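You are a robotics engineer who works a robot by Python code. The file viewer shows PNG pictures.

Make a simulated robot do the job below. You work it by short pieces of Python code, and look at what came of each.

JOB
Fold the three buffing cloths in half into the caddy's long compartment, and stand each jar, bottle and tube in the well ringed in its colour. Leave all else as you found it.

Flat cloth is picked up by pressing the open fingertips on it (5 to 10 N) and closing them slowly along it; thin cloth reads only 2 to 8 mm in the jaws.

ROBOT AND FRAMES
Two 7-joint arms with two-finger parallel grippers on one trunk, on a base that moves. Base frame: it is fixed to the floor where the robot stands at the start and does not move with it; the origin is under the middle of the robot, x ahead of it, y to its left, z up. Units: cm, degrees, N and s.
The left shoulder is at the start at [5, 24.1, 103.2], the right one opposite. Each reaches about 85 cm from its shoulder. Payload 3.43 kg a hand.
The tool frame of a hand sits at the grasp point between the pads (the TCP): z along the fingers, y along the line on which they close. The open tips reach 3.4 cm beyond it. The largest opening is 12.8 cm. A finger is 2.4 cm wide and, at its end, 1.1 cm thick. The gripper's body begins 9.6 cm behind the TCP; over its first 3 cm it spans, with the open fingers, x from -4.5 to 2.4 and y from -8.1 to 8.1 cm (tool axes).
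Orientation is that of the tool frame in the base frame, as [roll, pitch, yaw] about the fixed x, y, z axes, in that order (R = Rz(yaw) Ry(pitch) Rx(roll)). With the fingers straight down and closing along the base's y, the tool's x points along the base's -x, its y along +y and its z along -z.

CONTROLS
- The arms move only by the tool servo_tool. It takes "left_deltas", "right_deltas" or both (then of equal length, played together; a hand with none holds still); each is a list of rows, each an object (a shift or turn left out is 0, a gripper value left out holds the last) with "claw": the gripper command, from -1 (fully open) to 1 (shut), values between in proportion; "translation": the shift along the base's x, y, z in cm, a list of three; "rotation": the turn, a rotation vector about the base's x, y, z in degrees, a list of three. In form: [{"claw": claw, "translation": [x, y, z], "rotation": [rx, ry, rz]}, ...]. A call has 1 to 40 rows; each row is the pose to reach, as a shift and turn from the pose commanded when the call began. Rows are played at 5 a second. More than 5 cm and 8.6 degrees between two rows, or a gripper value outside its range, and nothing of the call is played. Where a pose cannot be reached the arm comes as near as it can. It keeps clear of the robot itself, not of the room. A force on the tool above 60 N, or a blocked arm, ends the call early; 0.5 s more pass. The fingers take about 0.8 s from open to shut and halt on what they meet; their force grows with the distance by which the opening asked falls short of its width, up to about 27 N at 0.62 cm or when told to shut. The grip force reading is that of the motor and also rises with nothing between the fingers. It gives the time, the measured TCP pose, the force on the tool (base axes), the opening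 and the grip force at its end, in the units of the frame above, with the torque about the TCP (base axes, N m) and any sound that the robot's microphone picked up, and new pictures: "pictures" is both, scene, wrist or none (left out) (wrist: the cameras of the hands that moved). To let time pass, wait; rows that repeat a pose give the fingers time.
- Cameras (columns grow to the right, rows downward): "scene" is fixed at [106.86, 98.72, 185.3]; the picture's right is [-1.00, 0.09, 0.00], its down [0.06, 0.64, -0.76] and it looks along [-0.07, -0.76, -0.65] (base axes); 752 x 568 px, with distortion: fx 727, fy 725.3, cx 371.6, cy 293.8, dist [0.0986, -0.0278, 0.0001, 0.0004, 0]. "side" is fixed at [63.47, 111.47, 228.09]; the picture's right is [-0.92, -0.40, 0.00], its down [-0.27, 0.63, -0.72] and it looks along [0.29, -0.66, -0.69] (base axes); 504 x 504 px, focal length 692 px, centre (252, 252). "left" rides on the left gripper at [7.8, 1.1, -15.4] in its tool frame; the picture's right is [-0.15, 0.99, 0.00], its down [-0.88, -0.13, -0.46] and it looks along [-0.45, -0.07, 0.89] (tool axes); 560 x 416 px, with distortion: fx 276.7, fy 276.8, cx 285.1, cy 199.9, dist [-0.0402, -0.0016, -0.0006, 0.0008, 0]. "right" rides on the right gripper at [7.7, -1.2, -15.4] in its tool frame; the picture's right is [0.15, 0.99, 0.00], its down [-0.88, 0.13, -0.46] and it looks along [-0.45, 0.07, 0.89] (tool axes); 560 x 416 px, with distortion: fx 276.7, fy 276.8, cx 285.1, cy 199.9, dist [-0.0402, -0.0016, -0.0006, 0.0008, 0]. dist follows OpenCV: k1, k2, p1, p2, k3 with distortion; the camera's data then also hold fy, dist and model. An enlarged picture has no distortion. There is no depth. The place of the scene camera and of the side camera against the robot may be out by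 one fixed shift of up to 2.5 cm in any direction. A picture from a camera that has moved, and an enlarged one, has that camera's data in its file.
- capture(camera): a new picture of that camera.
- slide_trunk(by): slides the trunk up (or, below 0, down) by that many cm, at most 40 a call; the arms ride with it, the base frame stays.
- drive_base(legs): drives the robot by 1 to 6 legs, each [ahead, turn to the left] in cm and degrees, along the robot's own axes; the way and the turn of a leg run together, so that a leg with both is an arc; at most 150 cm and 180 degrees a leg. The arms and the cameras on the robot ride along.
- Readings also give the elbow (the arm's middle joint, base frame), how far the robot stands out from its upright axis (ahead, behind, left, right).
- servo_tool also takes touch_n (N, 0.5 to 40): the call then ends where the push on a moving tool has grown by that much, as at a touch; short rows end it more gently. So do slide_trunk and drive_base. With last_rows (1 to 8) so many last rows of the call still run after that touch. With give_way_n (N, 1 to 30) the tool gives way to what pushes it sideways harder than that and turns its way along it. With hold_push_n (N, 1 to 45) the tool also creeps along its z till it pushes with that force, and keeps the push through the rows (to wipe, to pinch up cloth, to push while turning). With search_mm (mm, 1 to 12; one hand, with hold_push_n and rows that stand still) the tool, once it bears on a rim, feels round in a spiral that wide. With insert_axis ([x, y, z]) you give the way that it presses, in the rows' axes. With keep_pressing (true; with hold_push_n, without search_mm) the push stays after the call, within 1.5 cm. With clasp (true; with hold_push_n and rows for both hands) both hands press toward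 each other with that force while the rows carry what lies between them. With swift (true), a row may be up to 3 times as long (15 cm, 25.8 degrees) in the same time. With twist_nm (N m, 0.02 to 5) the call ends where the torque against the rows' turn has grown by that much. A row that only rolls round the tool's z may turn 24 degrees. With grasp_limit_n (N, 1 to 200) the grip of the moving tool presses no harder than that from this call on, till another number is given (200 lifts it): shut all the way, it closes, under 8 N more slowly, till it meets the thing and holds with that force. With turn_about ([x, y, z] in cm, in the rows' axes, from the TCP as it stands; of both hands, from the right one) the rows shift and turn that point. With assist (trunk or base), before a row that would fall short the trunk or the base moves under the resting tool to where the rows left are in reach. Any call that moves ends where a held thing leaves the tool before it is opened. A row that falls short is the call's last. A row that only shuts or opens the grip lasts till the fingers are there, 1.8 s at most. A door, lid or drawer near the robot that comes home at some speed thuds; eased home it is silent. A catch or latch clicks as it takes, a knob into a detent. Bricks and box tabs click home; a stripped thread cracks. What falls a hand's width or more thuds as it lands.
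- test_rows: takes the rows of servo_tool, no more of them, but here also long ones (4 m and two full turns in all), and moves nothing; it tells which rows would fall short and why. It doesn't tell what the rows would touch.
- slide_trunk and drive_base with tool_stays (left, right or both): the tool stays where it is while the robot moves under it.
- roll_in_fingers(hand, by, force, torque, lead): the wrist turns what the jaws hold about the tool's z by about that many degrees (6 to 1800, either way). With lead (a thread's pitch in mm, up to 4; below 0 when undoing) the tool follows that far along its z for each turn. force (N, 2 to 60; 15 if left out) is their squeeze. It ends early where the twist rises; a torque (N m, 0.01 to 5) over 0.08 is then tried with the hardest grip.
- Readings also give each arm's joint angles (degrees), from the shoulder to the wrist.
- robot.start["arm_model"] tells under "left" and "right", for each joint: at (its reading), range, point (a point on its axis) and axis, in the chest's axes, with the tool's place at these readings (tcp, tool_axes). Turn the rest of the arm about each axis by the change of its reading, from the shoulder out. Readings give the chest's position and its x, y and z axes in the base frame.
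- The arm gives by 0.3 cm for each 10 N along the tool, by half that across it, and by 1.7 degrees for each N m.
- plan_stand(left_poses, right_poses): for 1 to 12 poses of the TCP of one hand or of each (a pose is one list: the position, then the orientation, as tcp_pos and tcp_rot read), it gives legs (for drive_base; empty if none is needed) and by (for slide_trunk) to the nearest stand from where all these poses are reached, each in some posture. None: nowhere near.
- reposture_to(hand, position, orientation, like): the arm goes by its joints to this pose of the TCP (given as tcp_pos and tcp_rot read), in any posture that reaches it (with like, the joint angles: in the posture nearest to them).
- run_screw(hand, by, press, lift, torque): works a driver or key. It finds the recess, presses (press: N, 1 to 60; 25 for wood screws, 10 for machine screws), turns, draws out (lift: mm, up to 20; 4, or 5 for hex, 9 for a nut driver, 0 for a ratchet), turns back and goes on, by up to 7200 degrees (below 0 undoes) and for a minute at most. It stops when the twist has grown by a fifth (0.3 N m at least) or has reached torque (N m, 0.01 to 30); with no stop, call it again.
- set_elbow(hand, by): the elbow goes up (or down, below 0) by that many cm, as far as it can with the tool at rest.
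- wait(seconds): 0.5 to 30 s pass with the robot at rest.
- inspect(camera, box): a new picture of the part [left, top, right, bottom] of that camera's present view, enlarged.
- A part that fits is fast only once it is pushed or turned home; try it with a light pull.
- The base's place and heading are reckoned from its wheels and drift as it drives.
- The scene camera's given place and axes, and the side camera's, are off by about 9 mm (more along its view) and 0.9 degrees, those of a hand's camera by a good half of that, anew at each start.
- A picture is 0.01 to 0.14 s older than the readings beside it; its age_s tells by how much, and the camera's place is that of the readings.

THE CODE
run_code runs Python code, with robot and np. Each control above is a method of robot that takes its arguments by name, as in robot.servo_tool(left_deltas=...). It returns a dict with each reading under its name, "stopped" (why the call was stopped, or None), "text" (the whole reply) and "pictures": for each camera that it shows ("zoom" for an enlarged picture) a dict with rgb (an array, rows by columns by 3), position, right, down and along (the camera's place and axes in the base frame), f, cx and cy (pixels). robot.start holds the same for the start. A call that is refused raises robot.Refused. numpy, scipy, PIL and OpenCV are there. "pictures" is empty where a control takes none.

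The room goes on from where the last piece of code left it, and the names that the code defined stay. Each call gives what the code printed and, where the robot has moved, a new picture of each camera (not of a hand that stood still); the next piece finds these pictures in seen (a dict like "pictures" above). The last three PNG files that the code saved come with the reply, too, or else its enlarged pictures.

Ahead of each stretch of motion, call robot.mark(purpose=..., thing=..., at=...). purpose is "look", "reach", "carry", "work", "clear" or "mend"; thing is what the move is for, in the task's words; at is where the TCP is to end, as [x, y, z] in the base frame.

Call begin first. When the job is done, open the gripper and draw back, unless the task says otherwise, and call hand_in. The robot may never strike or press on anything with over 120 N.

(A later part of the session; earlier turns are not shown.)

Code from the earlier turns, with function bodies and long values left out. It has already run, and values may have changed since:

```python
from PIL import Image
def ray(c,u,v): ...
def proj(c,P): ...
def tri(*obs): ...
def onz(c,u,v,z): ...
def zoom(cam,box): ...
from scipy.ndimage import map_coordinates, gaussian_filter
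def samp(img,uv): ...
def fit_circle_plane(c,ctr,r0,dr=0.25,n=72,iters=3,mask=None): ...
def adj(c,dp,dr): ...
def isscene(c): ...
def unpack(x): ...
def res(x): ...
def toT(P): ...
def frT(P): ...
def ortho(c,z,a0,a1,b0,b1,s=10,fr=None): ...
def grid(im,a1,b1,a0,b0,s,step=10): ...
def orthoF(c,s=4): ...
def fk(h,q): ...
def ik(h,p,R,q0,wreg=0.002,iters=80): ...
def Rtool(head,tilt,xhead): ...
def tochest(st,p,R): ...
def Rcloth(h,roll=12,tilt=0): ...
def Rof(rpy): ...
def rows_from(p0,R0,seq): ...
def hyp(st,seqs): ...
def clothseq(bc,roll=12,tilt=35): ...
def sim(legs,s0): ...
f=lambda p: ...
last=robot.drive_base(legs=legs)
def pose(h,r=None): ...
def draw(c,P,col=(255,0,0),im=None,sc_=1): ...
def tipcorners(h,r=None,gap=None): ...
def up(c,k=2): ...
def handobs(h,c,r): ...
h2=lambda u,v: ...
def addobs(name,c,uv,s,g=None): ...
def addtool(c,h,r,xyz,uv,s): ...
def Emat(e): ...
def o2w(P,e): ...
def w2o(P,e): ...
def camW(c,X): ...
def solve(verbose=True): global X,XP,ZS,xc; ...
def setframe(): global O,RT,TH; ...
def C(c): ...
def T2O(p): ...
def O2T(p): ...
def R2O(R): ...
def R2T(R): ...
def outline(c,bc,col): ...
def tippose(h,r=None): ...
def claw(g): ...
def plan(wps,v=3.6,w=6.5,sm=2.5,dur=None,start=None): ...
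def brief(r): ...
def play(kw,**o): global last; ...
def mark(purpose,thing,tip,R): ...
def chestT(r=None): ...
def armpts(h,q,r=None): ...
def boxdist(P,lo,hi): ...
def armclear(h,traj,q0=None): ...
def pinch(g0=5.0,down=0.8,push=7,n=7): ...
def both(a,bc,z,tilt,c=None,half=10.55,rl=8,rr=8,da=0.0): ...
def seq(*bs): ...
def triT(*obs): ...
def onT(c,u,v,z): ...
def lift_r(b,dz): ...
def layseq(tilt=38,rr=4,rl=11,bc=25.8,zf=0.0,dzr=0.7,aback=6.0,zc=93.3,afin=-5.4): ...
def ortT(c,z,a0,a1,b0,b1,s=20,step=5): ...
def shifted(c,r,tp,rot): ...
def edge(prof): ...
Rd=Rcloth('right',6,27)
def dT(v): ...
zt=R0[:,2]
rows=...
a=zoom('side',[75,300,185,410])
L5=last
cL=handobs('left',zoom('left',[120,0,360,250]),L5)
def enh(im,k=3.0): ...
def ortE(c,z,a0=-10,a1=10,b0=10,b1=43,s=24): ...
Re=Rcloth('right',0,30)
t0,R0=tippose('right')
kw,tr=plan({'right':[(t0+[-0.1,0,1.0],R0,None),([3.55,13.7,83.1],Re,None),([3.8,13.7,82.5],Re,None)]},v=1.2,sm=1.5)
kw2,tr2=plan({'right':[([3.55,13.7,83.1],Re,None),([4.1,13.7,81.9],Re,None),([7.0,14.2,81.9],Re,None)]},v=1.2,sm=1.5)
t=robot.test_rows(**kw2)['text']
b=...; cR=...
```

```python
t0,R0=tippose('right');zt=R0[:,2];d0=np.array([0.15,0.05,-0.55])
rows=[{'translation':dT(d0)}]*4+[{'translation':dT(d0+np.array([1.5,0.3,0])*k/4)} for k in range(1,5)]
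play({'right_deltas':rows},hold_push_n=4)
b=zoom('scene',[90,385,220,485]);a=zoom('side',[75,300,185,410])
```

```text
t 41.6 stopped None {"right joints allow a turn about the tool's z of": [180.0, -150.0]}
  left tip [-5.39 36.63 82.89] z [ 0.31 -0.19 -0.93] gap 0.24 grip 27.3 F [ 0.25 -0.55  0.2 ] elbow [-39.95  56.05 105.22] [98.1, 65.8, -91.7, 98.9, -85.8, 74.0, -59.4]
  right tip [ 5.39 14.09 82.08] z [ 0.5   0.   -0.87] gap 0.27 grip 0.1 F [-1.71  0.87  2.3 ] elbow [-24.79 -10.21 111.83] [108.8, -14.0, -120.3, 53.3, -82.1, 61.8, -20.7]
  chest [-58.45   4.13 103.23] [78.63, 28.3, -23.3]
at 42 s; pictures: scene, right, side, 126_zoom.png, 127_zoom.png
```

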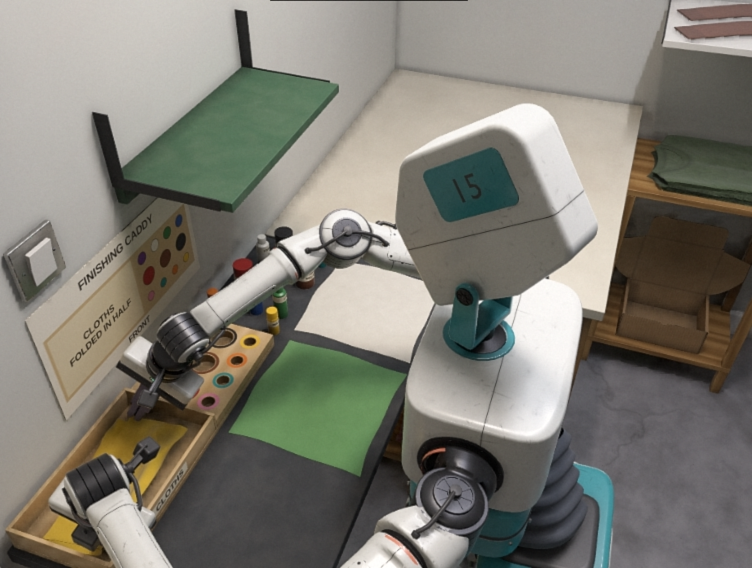

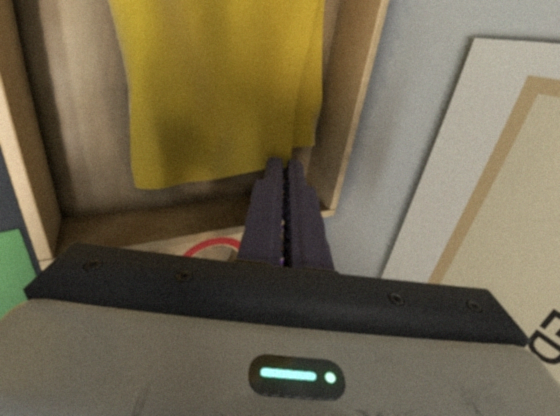

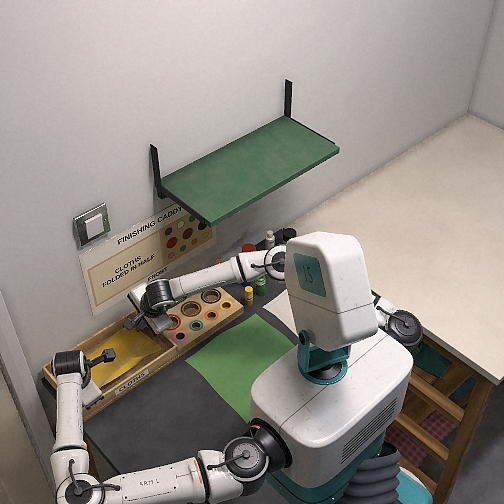

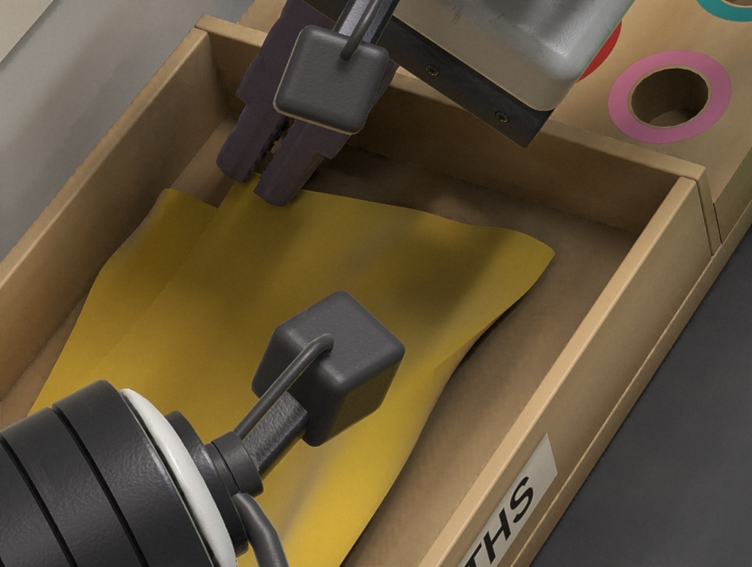

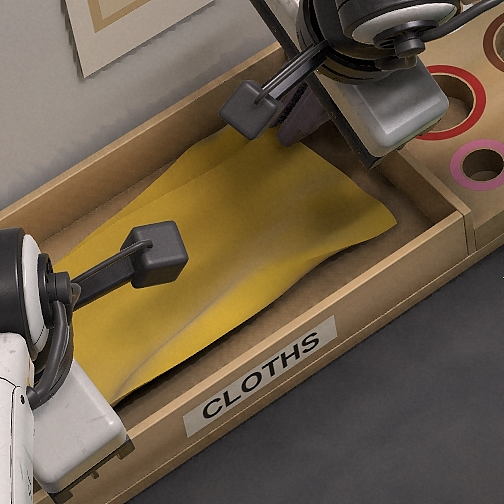

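```python
t0,R0=tippose('right');tl,Rl=tippose('left');Rf=Rcloth('right',1,18)
wr=[(t0+[-0.2,0,1.1],R0,None),([-0.6,15.8,83.0],Rf,None),([-0.8,15.8,81.8],Rf,None),([-0.8,15.8,81.8],Rf,None),([-4.0,17.1,81.8],Rf,None),([-4.0,17.1,81.8],Rf,None),([-3.0,16.5,84.0],Rf,None)]
tl2=tl+[-0.5,1.3,0]
wl=[(tl,Rl,None)]*4+[(tl2,Rl,None)]*3
kw,tr=plan({'right':wr,'left':wl},v=1.8,sm=1.3,dur=[0,0,1.5,1.2,4,1,0])
print(len(kw['right_deltas']),robot.test_rows(**kw)['text']);print(np.array([t[0] for t in tr['right']]))
mark('mend','yellow buffing cloth',[-4,17.1,81.8],Rf)
play(kw)
b=zoom('scene',[90,385,220,485]);a=zoom('side',[75,300,185,410])
cR=handobs('right',zoom('right',[160,0,460,290]),last);cL=handobs('left',zoom('left',[120,0,360,250]),last)
Image.fromarray(np.vstack([np.hstack([ortE(cL,81.5),ortE(cR,81.5)]),np.hstack([ortE(a,81.5),ortE(b,81.5)])])).save('o1.png')
Image.fromarray(b['rgb']).save('o2.png')
```

```text
15 every row is in reach
[[ 5.19 14.11 82.64]
 [ 3.97 14.45 83.14]
 [ 2.18 14.98 83.09]
 [ 0.41 15.5  83.03]
 [-0.62 15.79 82.66]
 [-0.77 15.8  82.  ]
 [-0.81 15.81 81.8 ]
 [-1.2  15.96 81.8 ]
 [-1.94 16.26 81.8 ]
 [-2.68 16.56 81.8 ]
 [-3.42 16.86 81.8 ]
 [-3.94 17.08 81.8 ]
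 [-3.83 17.   82.17]
 [-3.26 16.66 83.42]
 [-3.   16.5  84.  ]]
t 45.0 stopped None {"left joints allow a turn about the tool's z of": [110.0, -230.0], "right joints allow a turn about the tool's z of": [100.0, -150.0]}
  left tip [-5.9  37.92 82.86] z [ 0.3  -0.19 -0.93] gap 0.24 grip 27.2 F [ 1.26 -2.28  0.1 ] elbow [-40.92  56.49 105.02] [98.0, 67.7, -91.4, 99.0, -85.4, 74.3, -61.2]
  right tip [-2.95 16.5  83.97] z [ 0.31  0.02 -0.95] gap 0.3 grip 0.1 F [-0.13  1.26 -1.2 ] elbow [-25.42 -10.27 113.63] [112.0, -13.7, -112.3, 57.5, -73.4, 72.2, -21.5]
  chest [-58.43   4.13 103.23] [78.63, 28.31, -23.3]
at 45 s; pictures: scene, right, left, side, o1.png, o2.png
```

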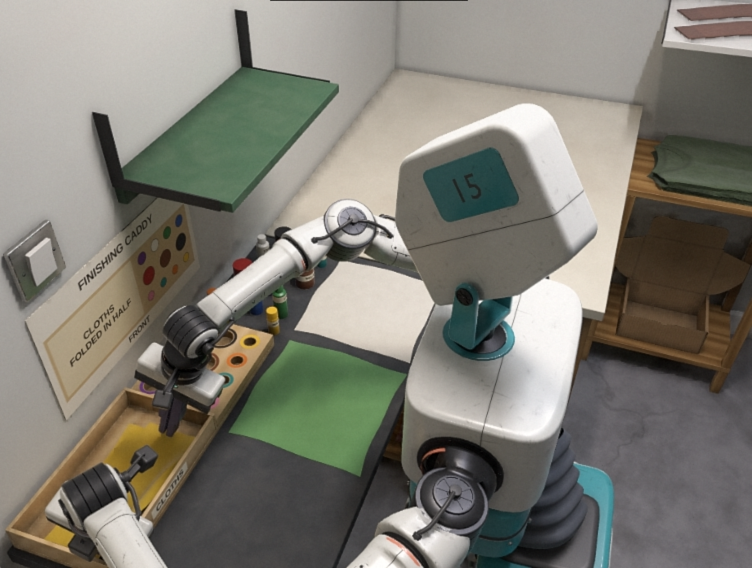

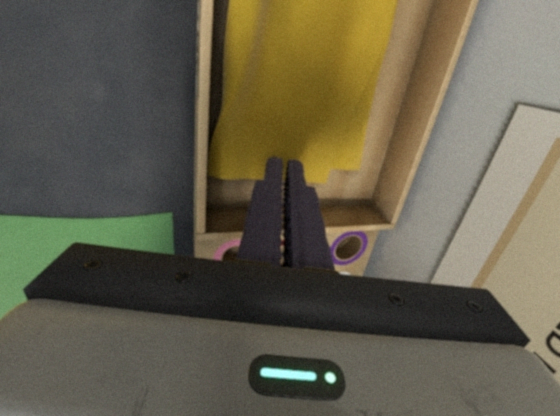

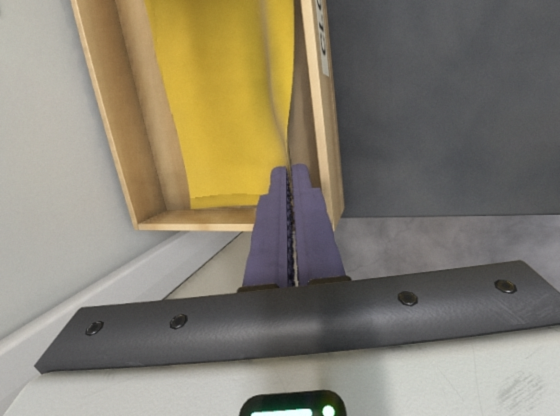

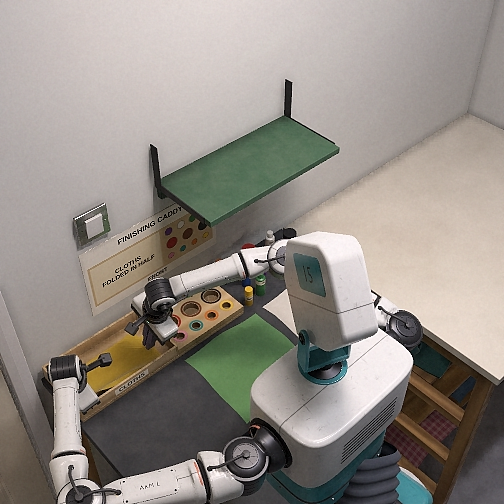

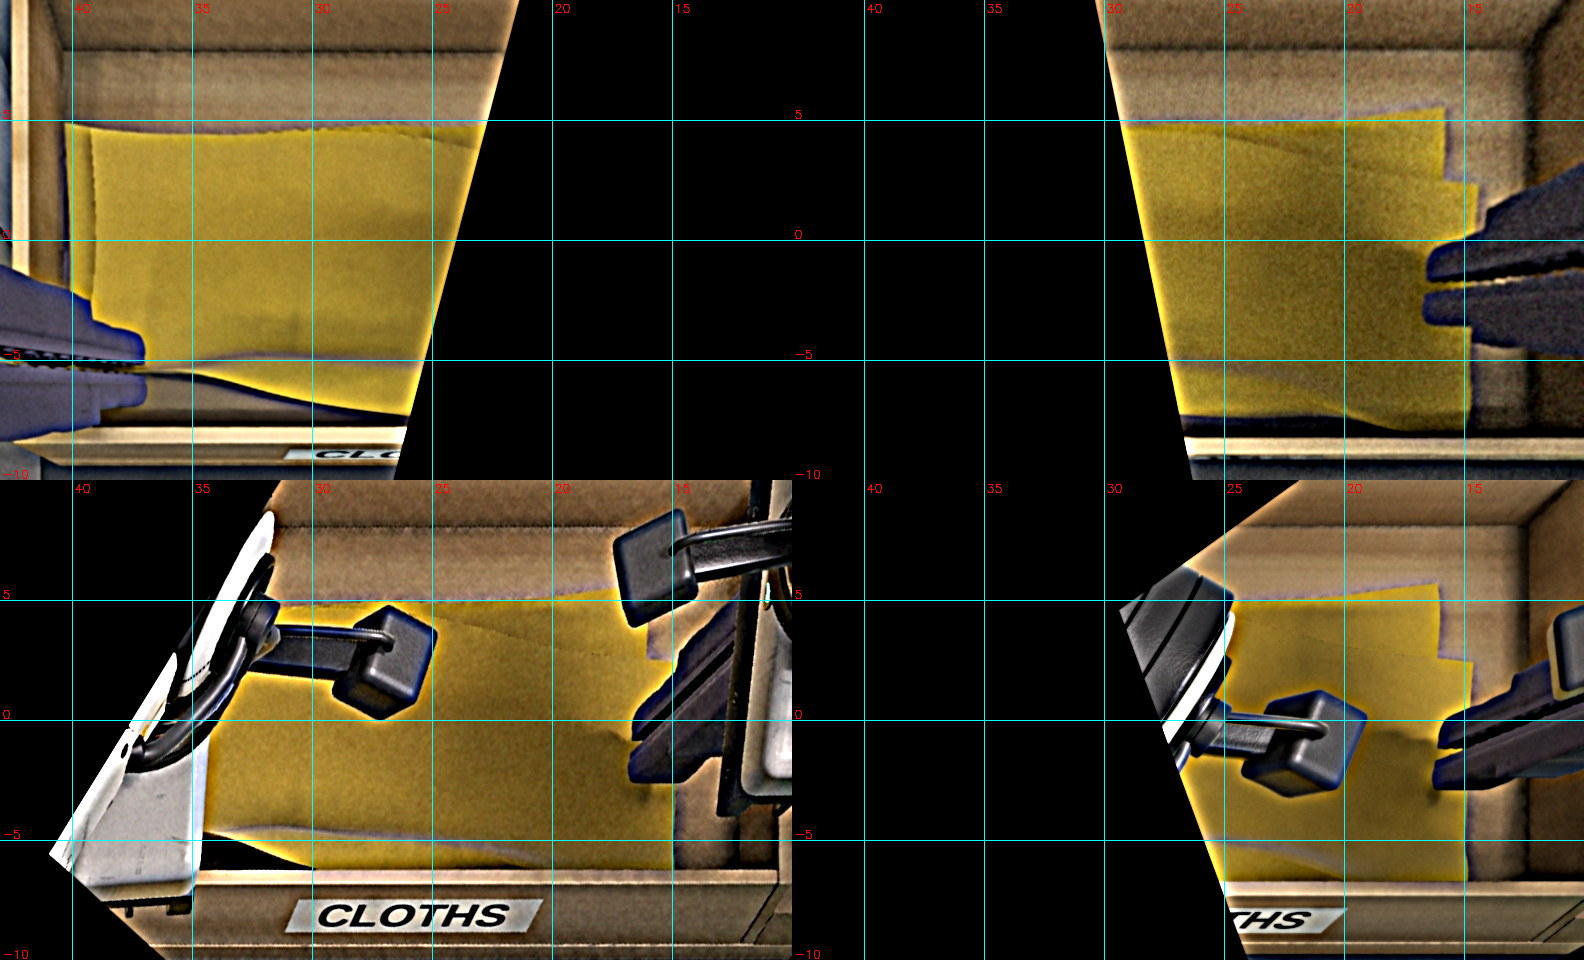

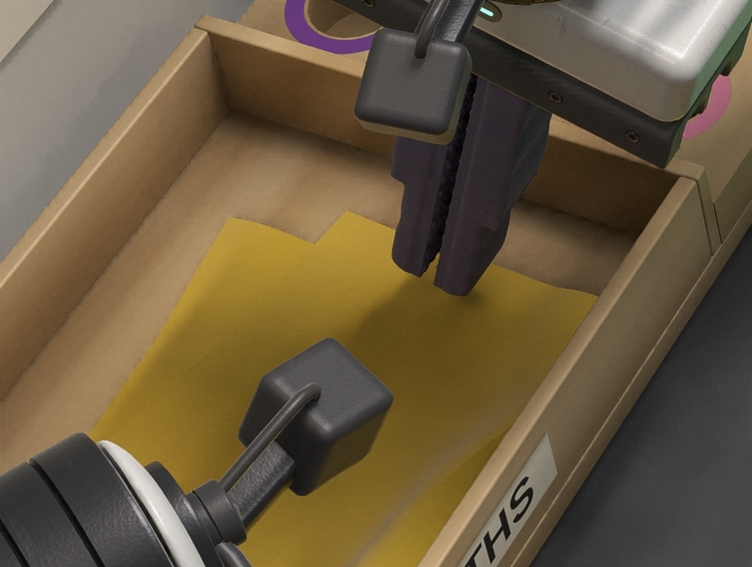

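```python
for roll in (16,20,24,28):
    Rg=Rcloth('right',roll,0)
    kw,tr=plan({'right':[([0.3,15.3,83.4],Rg,claw(2.8)),([0.3,15.65,81.8],Rg,None)]},v=2,sm=1.5)
    print(roll,len(kw['right_deltas']),robot.test_rows(**kw)['text'][:150],min(o[0] for o in armclear('right',tr['right'])))
```

```text
16 6 every row is in reach 9.8778881053262
20 7 every row is in reach 9.683853896145942
24 7 every row is in reach 9.646694950702384
28 8 every row is in reach 9.622998395379378
at 45 s; pictures: scene, side
```

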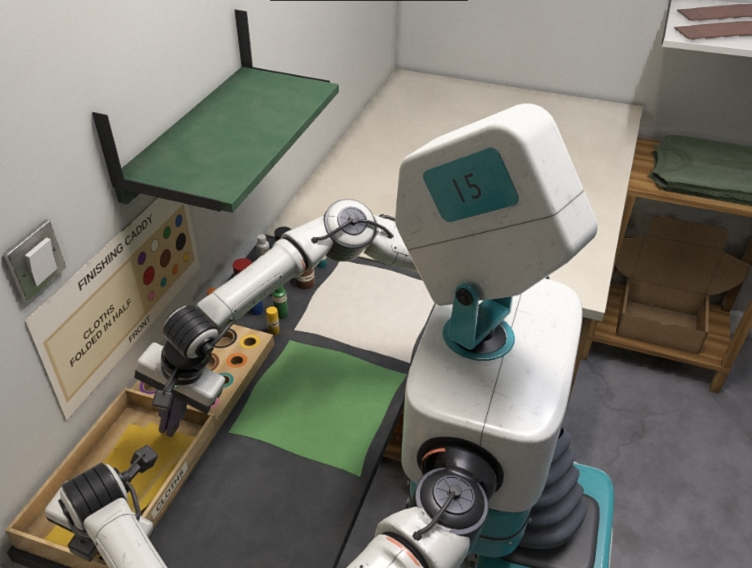

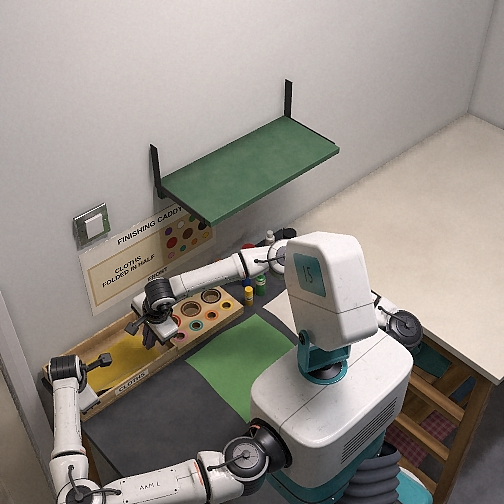

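```python
Rg=Rcloth('right',24,0)
kw,tr=plan({'right':[([0.3,15.4,83.3],Rg,claw(2.8)),([0.3,15.55,82.2],Rg,None)]},v=2,sm=1.5)
mark('mend','yellow buffing cloth',[0.3,15.6,81.8],Rg)
play(kw)
b=zoom('scene',[90,385,220,485]);a=zoom('side',[100,300,190,390])
cR=handobs('right',zoom('right',[200,80,380,260]),last)
```

```text
t 46.9 stopped None {"right joints allow a turn about the tool's z of": [230.0, -120.0]}
  left tip [-5.89 37.91 82.86] z [ 0.3  -0.19 -0.93] gap 0.24 grip 26.8 F [ 1.07 -2.59 -0.2 ] elbow [-40.92  56.49 105.02] [98.0, 67.7, -91.4, 99.0, -85.4, 74.3, -61.3]
  right tip [ 0.22 15.5  82.11] z [-0.    0.4  -0.92] gap 2.78 grip 0.0 F [-0.55  0.74 -1.4 ] elbow [-22.55 -14.9  106.83] [97.3, -4.5, -99.5, 39.6, -60.1, 73.0, -48.3]
  chest [-58.43   4.12 103.23] [78.63, 28.3, -23.3]
at 47 s; pictures: scene, right, side, 142_zoom.png, 143_zoom.png, 144_zoom.png
```

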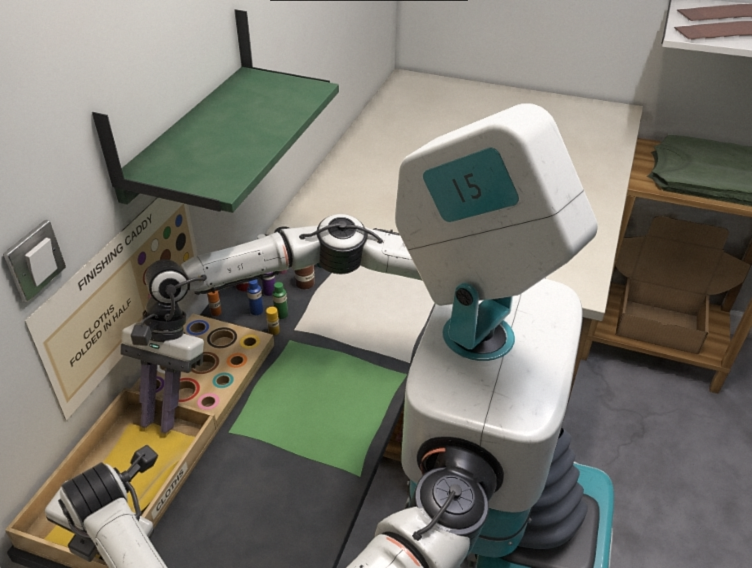

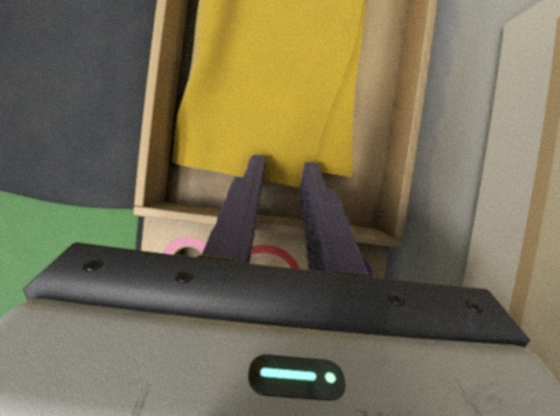

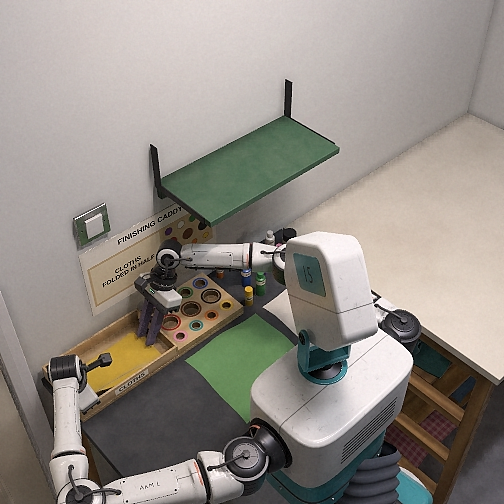

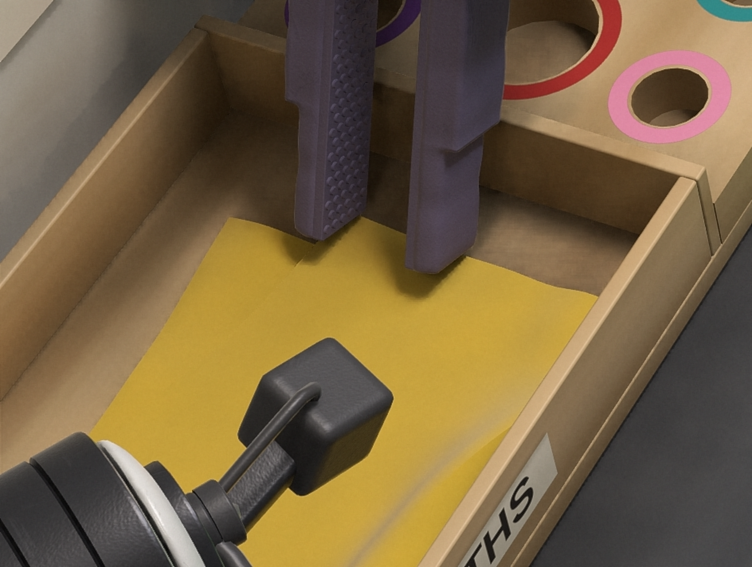

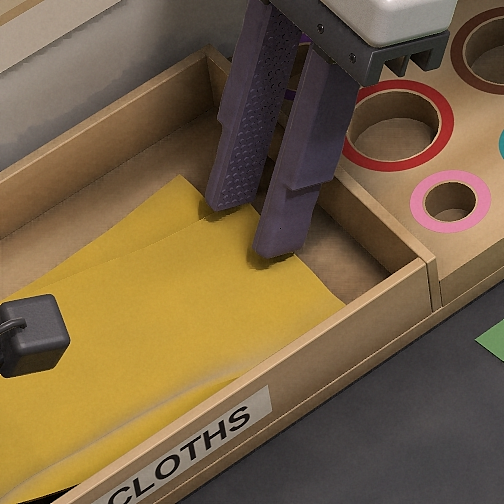

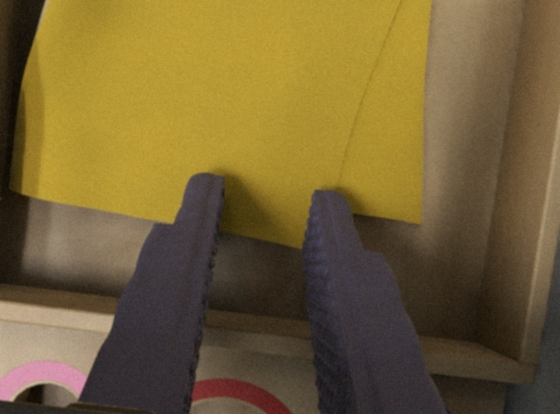

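```python
d0=dT([0.05,0.3,-0.35])
rows=[{'translation':d0,'claw':claw(2.8)}]*3+[{'translation':d0,'claw':claw(g)} for g in (1.9,1.0,0,0,0)]
play({'right_deltas':rows},hold_push_n=5)
t0,R0=tippose('right')
kw,tr=plan({'right':[(t0,R0,1),(t0+[-0.3,0,2.6],R0,1)]},v=1.2,sm=1.3,dur=[1,0])
play(kw)
b=zoom('scene',[90,385,220,485]);a=zoom('side',[100,300,190,390])
```

```text
t 54.0 stopped None {'left_mean force': [0.67, -1.79, 0.05], 'right_mean force': [-0.05, 0.4, 5.68], "right joints allow a turn about the tool's z of": [230.0, -120.0]}
  left tip [-5.92 37.9  82.9 ] z [ 0.31 -0.19 -0.93] gap 0.24 grip 27.0 F [ 1.22 -0.99  0.1 ] elbow [-40.92  56.49 105.02] [98.0, 67.7, -91.4, 99.0, -85.4, 74.3, -61.2]
  right tip [ 0.48 15.98 81.85] z [ 0.01  0.41 -0.91] gap 0.0 grip 3.5 F [-0.26  0.32  5.5 ] elbow [-22.62 -14.49 106.53] [96.7, -5.4, -99.3, 38.2, -60.3, 72.4, -49.0]
  chest [-58.48   4.12 103.23] [78.63, 28.3, -23.3]
t 55.4 stopped None {"right joints allow a turn about the tool's z of": [230.0, -120.0]}
  left tip [-5.89 37.92 82.88] z [ 0.31 -0.19 -0.93] gap 0.24 grip 26.7 F [ 1.47 -1.31 -0.1 ] elbow [-40.92  56.49 105.02] [98.0, 67.7, -91.4, 99.0, -85.4, 74.3, -61.2]
  right tip [ 0.04 16.03 84.01] z [ 0.    0.41 -0.91] gap 0.0 grip 3.7 F [-1.2   0.22 -1.3 ] elbow [-22.67 -14.63 107.63] [98.9, -5.1, -98.5, 38.9, -59.8, 74.4, -47.8]
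  chest [-58.44   4.14 103.23] [78.63, 28.31, -23.3]
at 55 s; pictures: scene, right, side, 148_zoom.png, 149_zoom.png
```

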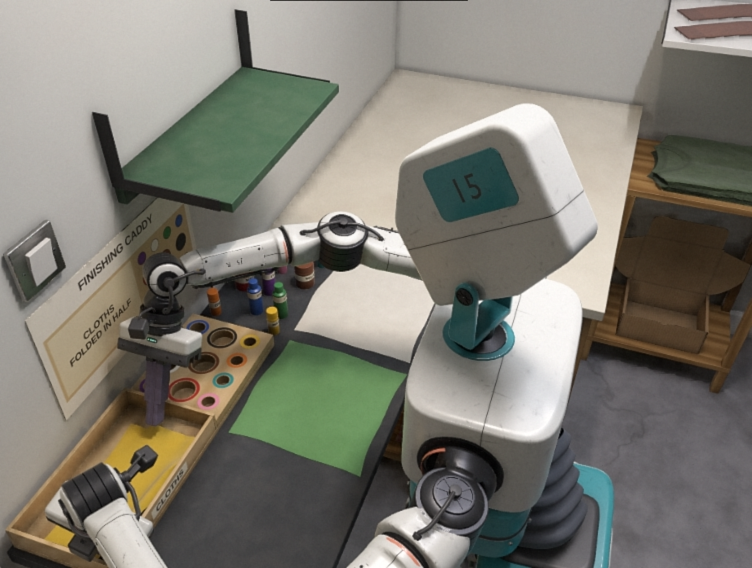

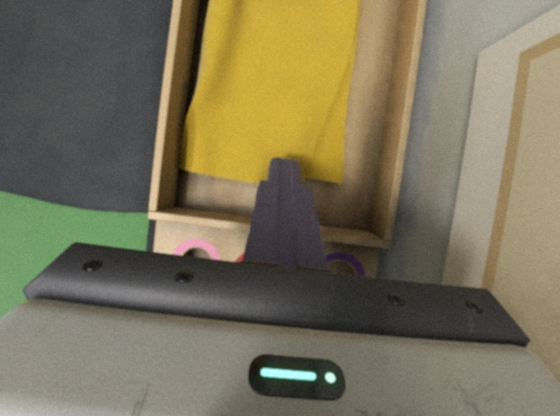

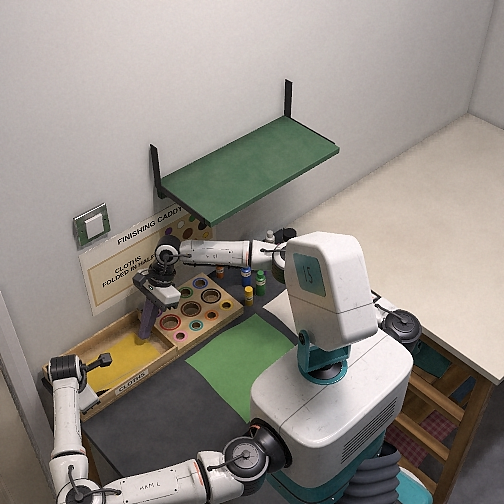

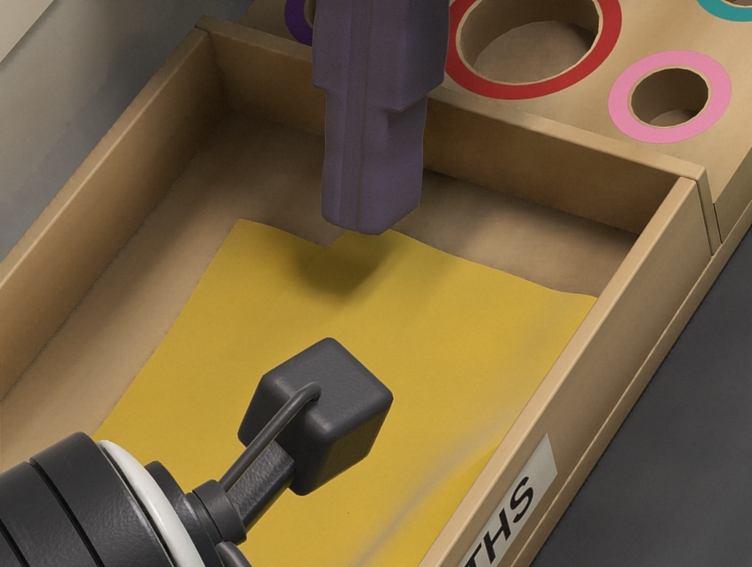

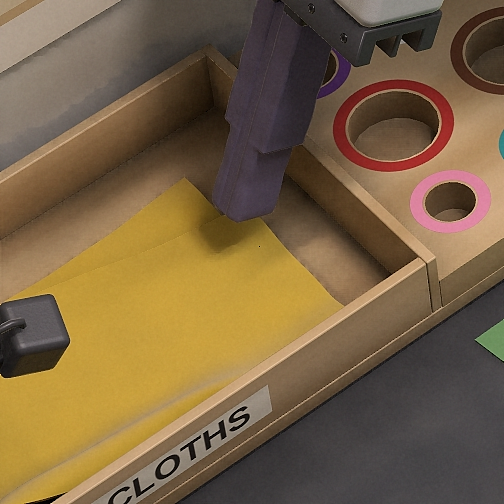

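```python
cR=handobs('right',zoom('right',[160,80,380,260]),last)
print('B corner',triT((b,239,218),(a,186,178)))
for z in (81.2,81.5):
    print(z,'B corner',onT(b,239,218,z),onT(a,186,178,z),'notch',onT(b,327,245,z),'T edge',onT(b,345,229,z),onT(b,397,231,z),onT(b,470,260,z),onT(b,550,288,z),onT(a,262,219,z),onT(a,300,264,z))
Image.fromarray(np.hstack([grid(enh(ortho(C(c),81.3,-9,8,11,21,40)),8,21,-9,11,40,1) for c in (b,a,cR)])).save('o1.png')
for roll in (10,12,14,16):
    Rg=Rcloth('right',roll,0)
    kw,tr=plan({'right':[([-0.7,15.3,83.4],Rg,claw(4.6)),([-0.7,15.4,81.5],Rg,None)]},v=2,sm=1.5)
    print(roll,len(kw['right_deltas']),robot.test_rows(**kw)['text'][:150],min(o[0] for o in armclear('right',tr['right'])))
```

```text
B corner (array([ 5.68, 15.76, 80.95]), 0.04)
81.2 B corner [ 5.57 15.88 81.2 ] [ 5.44 15.88 81.2 ] notch [ 2.4  15.84 81.2 ] T edge [ 2.22 15.11 81.2 ] [ 0.65 14.61 81.2 ] [-2.09 14.81 81.2 ] [-4.98 14.9  81.2 ] [ 0.87 14.66 81.2 ] [-2.58 14.95 81.2 ]
81.5 B corner [ 5.37 16.06 81.5 ] [ 5.21 16.   81.5 ] notch [ 2.21 16.03 81.5 ] T edge [ 2.03 15.29 81.5 ] [ 0.47 14.8  81.5 ] [-2.26 15.   81.5 ] [-5.14 15.09 81.5 ] [ 0.65 14.78 81.5 ] [-2.79 15.07 81.5 ]
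10 5 right hand would fall short: row 4, 5 (row 4: the arm would meet the robot's body; short by 1.1 cm and 2.0 degrees; no clear posture reaches the last  10.773110077729882
12 5 every row is in reach 10.803355029254167
14 4 every row is in reach 10.918104578590592
16 4 every row is in reach 11.039758671260246
at 55 s; pictures: scene, side, o1.png
```

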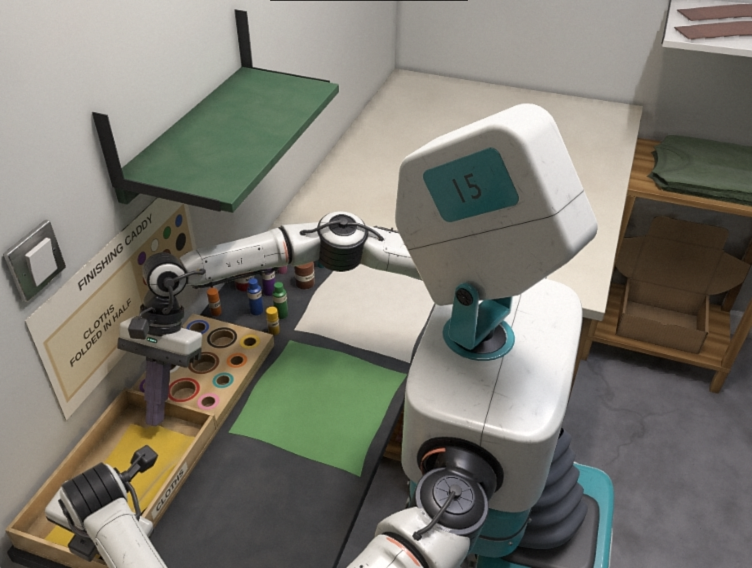

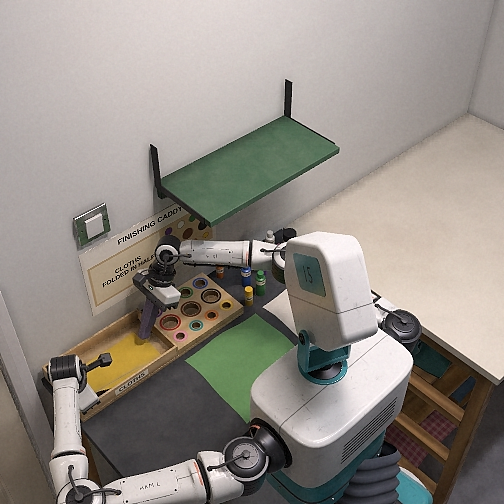

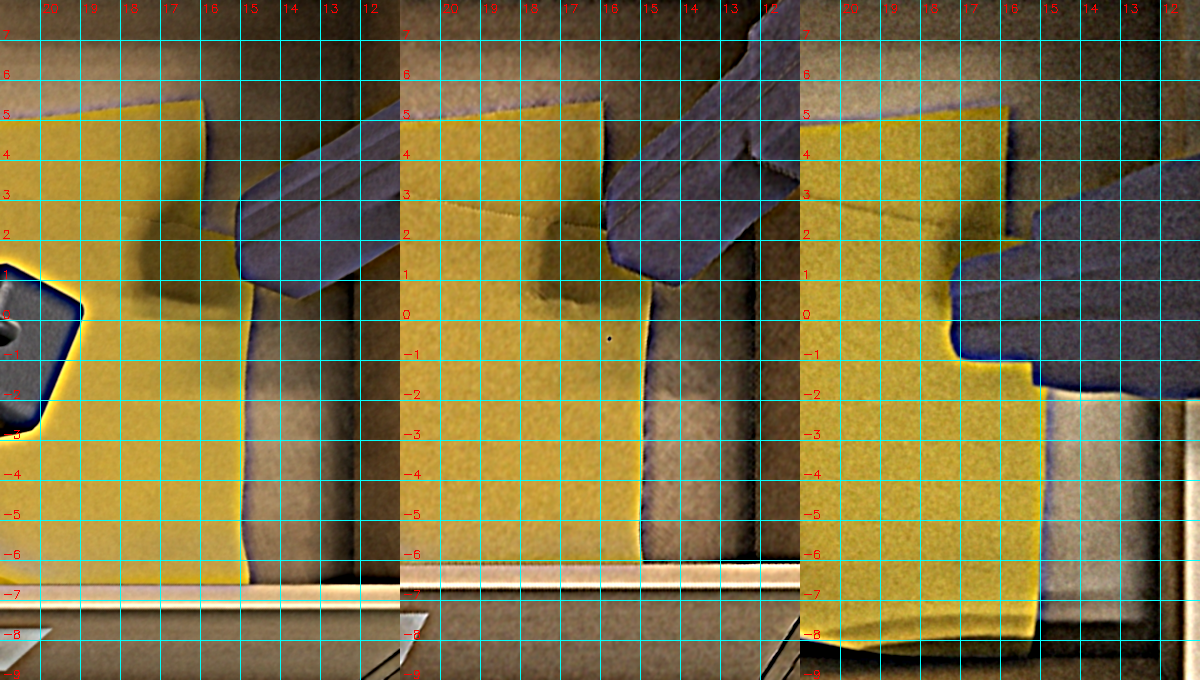

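```python
Rg=Rcloth('right',14,0)
kw,tr=plan({'right':[([-0.6,15.5,83.3],Rg,claw(4.6)),([-0.65,15.45,82.1],Rg,None)]},v=2,sm=1.5,dur=[2.5,0])
for r in kw['right_deltas']: r['claw']=claw(4.6)
play(kw)
t0,R0=tippose('right')
d0=dT([-0.7-t0[0],15.5-t0[1],81.7-t0[2]])
rows=[{'translation':d0,'claw':claw(4.6)}]*3+[{'translation':d0,'claw':claw(g)} for g in (3.6,2.5,1.3,0,0)]
play({'right_deltas':rows},hold_push_n=7)
b=zoom('scene',[90,385,220,485]);a=zoom('side',[100,300,190,390]);cR=handobs('right',zoom('right',[160,80,380,260]),last)
```

```text
t 56.8 stopped None {"right joints allow a turn about the tool's z of": [220.0, -120.0]}
  left tip [-5.89 37.9  82.86] z [ 0.3  -0.19 -0.93] gap 0.24 grip 26.9 F [ 1.41 -1.66  0.  ] elbow [-40.92  56.49 105.02] [98.0, 67.7, -91.4, 99.0, -85.4, 74.3, -61.3]
  right tip [-0.61 15.37 82.08] z [ 0.    0.24 -0.97] gap 4.64 grip 0.1 F [-1.    0.75 -1.  ] elbow [-23.72 -10.38 107.43] [99.0, -13.2, -102.6, 30.0, -62.7, 80.9, -47.1]
  chest [-58.43   4.13 103.23] [78.63, 28.3, -23.3]
t 60.0 stopped None {'left_mean force': [0.39, -1.56, 0.29], 'right_mean force': [-0.99, -0.24, 7.08], "right joints allow a turn about the tool's z of": [220.0, -120.0]}
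  left tip [-5.92 37.91 82.88] z [ 0.31 -0.19 -0.93] gap 0.24 grip 27.1 F [ 0.89 -1.24  0.2 ] elbow [-40.92  56.49 105.02] [98.0, 67.7, -91.4, 99.0, -85.4, 74.3, -61.3]
  right tip [-0.66 15.7  81.56] z [ 0.01  0.24 -0.97] gap 0.22 grip 27.3 F [-0.22  1.22  6.1 ] elbow [-23.8  -10.2  107.23] [98.5, -13.5, -102.7, 30.1, -63.1, 80.1, -46.8]
  chest [-58.48   4.13 103.23] [78.63, 28.31, -23.3]
at 60 s; pictures: scene, right, side, 159_zoom.png, 160_zoom.png, 161_zoom.png
```

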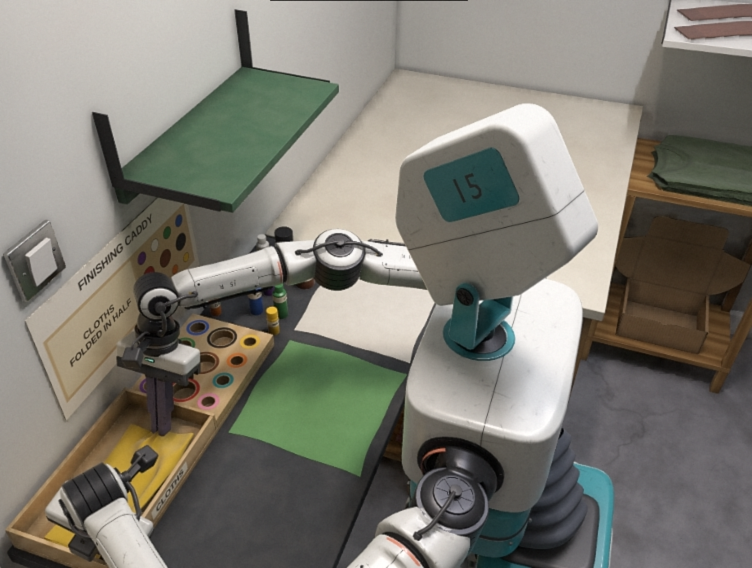

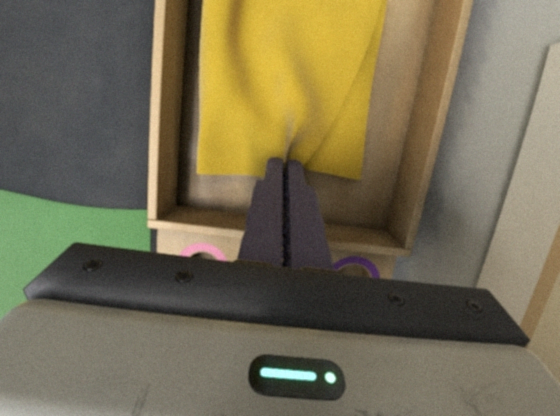

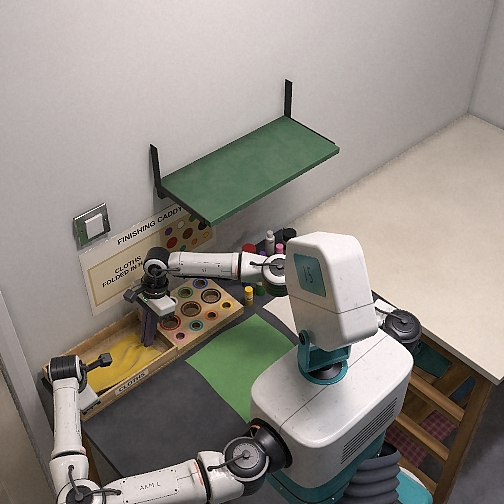

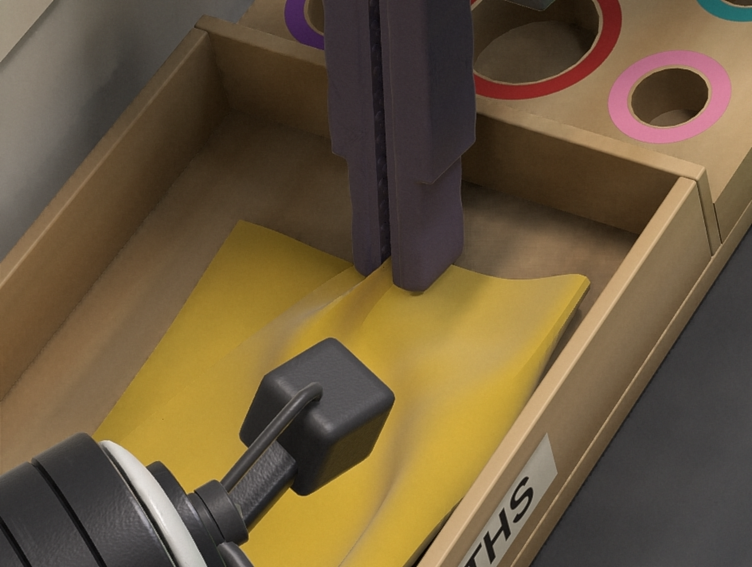

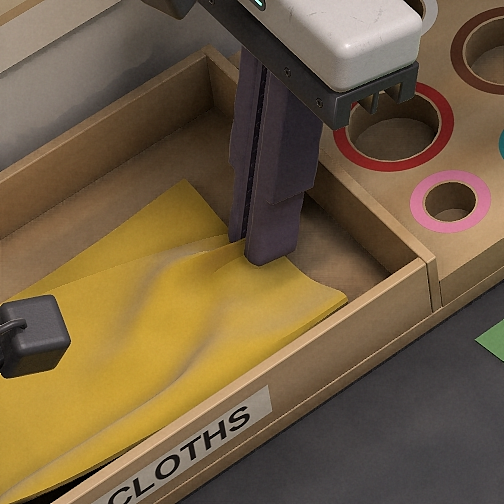

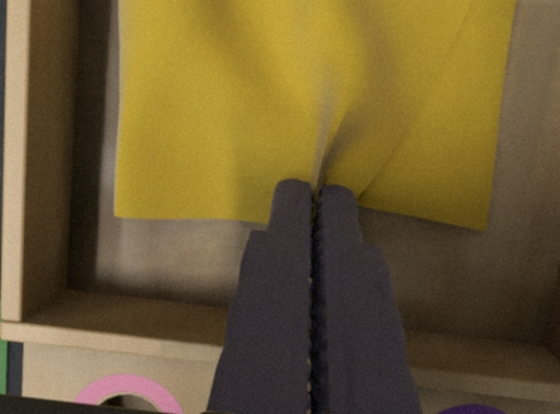

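```python
Rh=Rcloth('right',19,5)
kw,tr=plan({'right':[([-0.3,16.0,84.3],Rcloth('right',17,3),1),([0.7,16.5,84.1],Rh,1),([1.05,16.6,82.7],Rh,1)]},v=0.9,sm=1.5)
t=robot.test_rows(**kw)['text'];print(len(kw['right_deltas']),t,min(o[0] for o in armclear('right',tr['right'])))
if t.startswith('every'):
    play(kw)
    b=zoom('scene',[90,385,220,485]);a=zoom('side',[100,300,190,390]);cR=handobs('right',zoom('right',[160,60,380,260]),last)
```

```text
8 every row is in reach 10.297838092794999
t 62.0 stopped None {"right joints allow a turn about the tool's z of": [220.0, -120.0]}
  left tip [-5.9  37.92 82.86] z [ 0.3  -0.19 -0.93] gap 0.24 grip 26.8 F [ 0.52 -0.42  0.1 ] elbow [-40.92  56.49 105.02] [98.0, 67.7, -91.4, 99.0, -85.4, 74.3, -61.2]
  right tip [ 0.93 16.61 82.25] z [ 0.08  0.32 -0.94] gap 0.22 grip 27.2 F [-1.24  0.31 -0.5 ] elbow [-23.13 -12.64 107.63] [99.1, -8.8, -101.6, 38.1, -64.5, 72.4, -45.6]
  chest [-58.44   4.14 103.23] [78.63, 28.3, -23.3]
at 62 s; pictures: scene, right, side, 165_zoom.png, 166_zoom.png, 167_zoom.png
```

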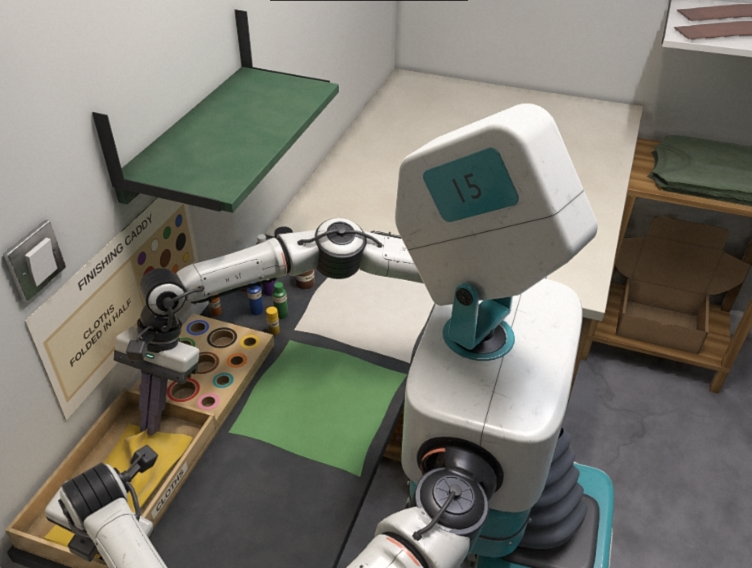

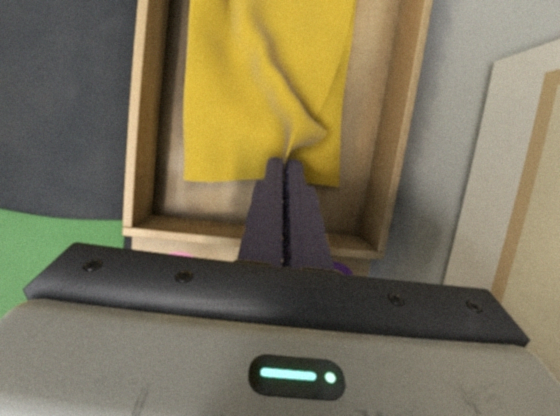

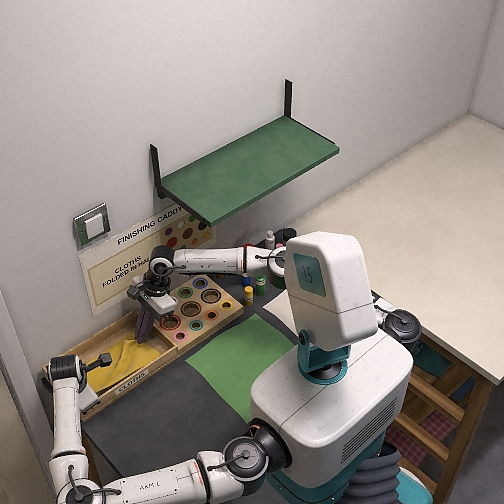

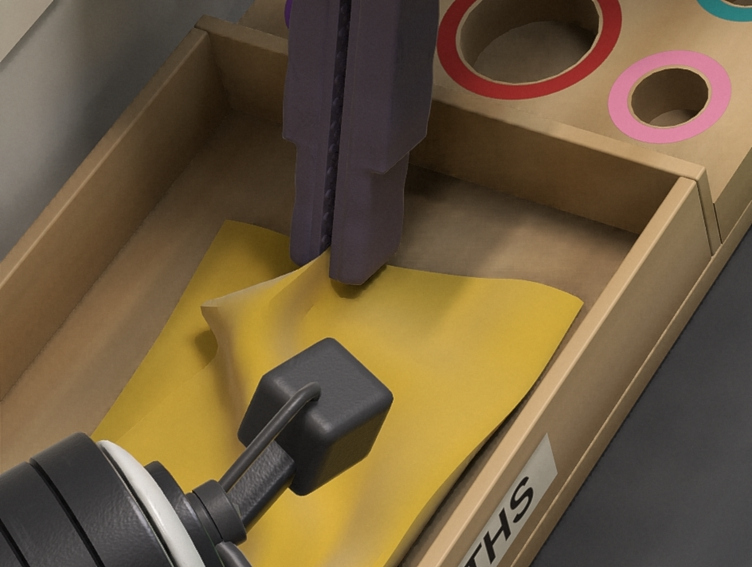

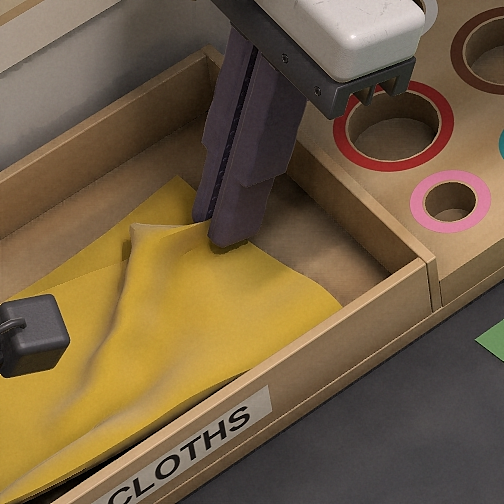

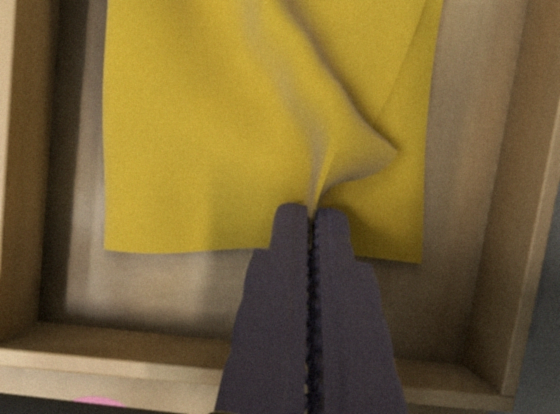

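```python
t0,R0=tippose('right')
kw,tr=plan({'right':[(t0,R0,claw(3.0)),(t0+[0.9,0,0.3],Rcloth('right',19,8),None),([0.8,16.2,86.5],Rcloth('right',15,12),None)]},v=2,sm=1.5,dur=[1,2.5,0])
for r in kw['right_deltas']: r['claw']=claw(3.0)
t=robot.test_rows(**kw)['text'];print(len(kw['right_deltas']),t,min(o[0] for o in armclear('right',tr['right'])))
if t.startswith('every'):
    play(kw)
    b=zoom('scene',[90,385,220,485]);a=zoom('side',[100,300,190,390]);cR=handobs('right',zoom('right',[160,60,380,260]),last)
```

```text
8 every row is in reach 7.995166182285214
t 64.3 stopped None {"right joints allow a turn about the tool's z of": [220.0, -130.0]}
  left tip [-5.89 37.92 82.85] z [ 0.3  -0.19 -0.93] gap 0.24 grip 27.7 F [ 0.69 -0.79 -0.5 ] elbow [-40.92  56.49 105.02] [98.0, 67.7, -91.4, 99.0, -85.4, 74.3, -61.2]
  right tip [ 0.87 16.18 86.44] z [ 0.2   0.26 -0.95] gap 3.02 grip 0.0 F [-0.7   0.34 -0.8 ] elbow [-23.59 -14.06 111.33] [106.2, -6.3, -103.3, 48.7, -68.4, 70.7, -37.8]
  chest [-58.44   4.14 103.23] [78.63, 28.31, -23.3]
at 64 s; pictures: scene, right, side, 171_zoom.png, 172_zoom.png, 173_zoom.png
```

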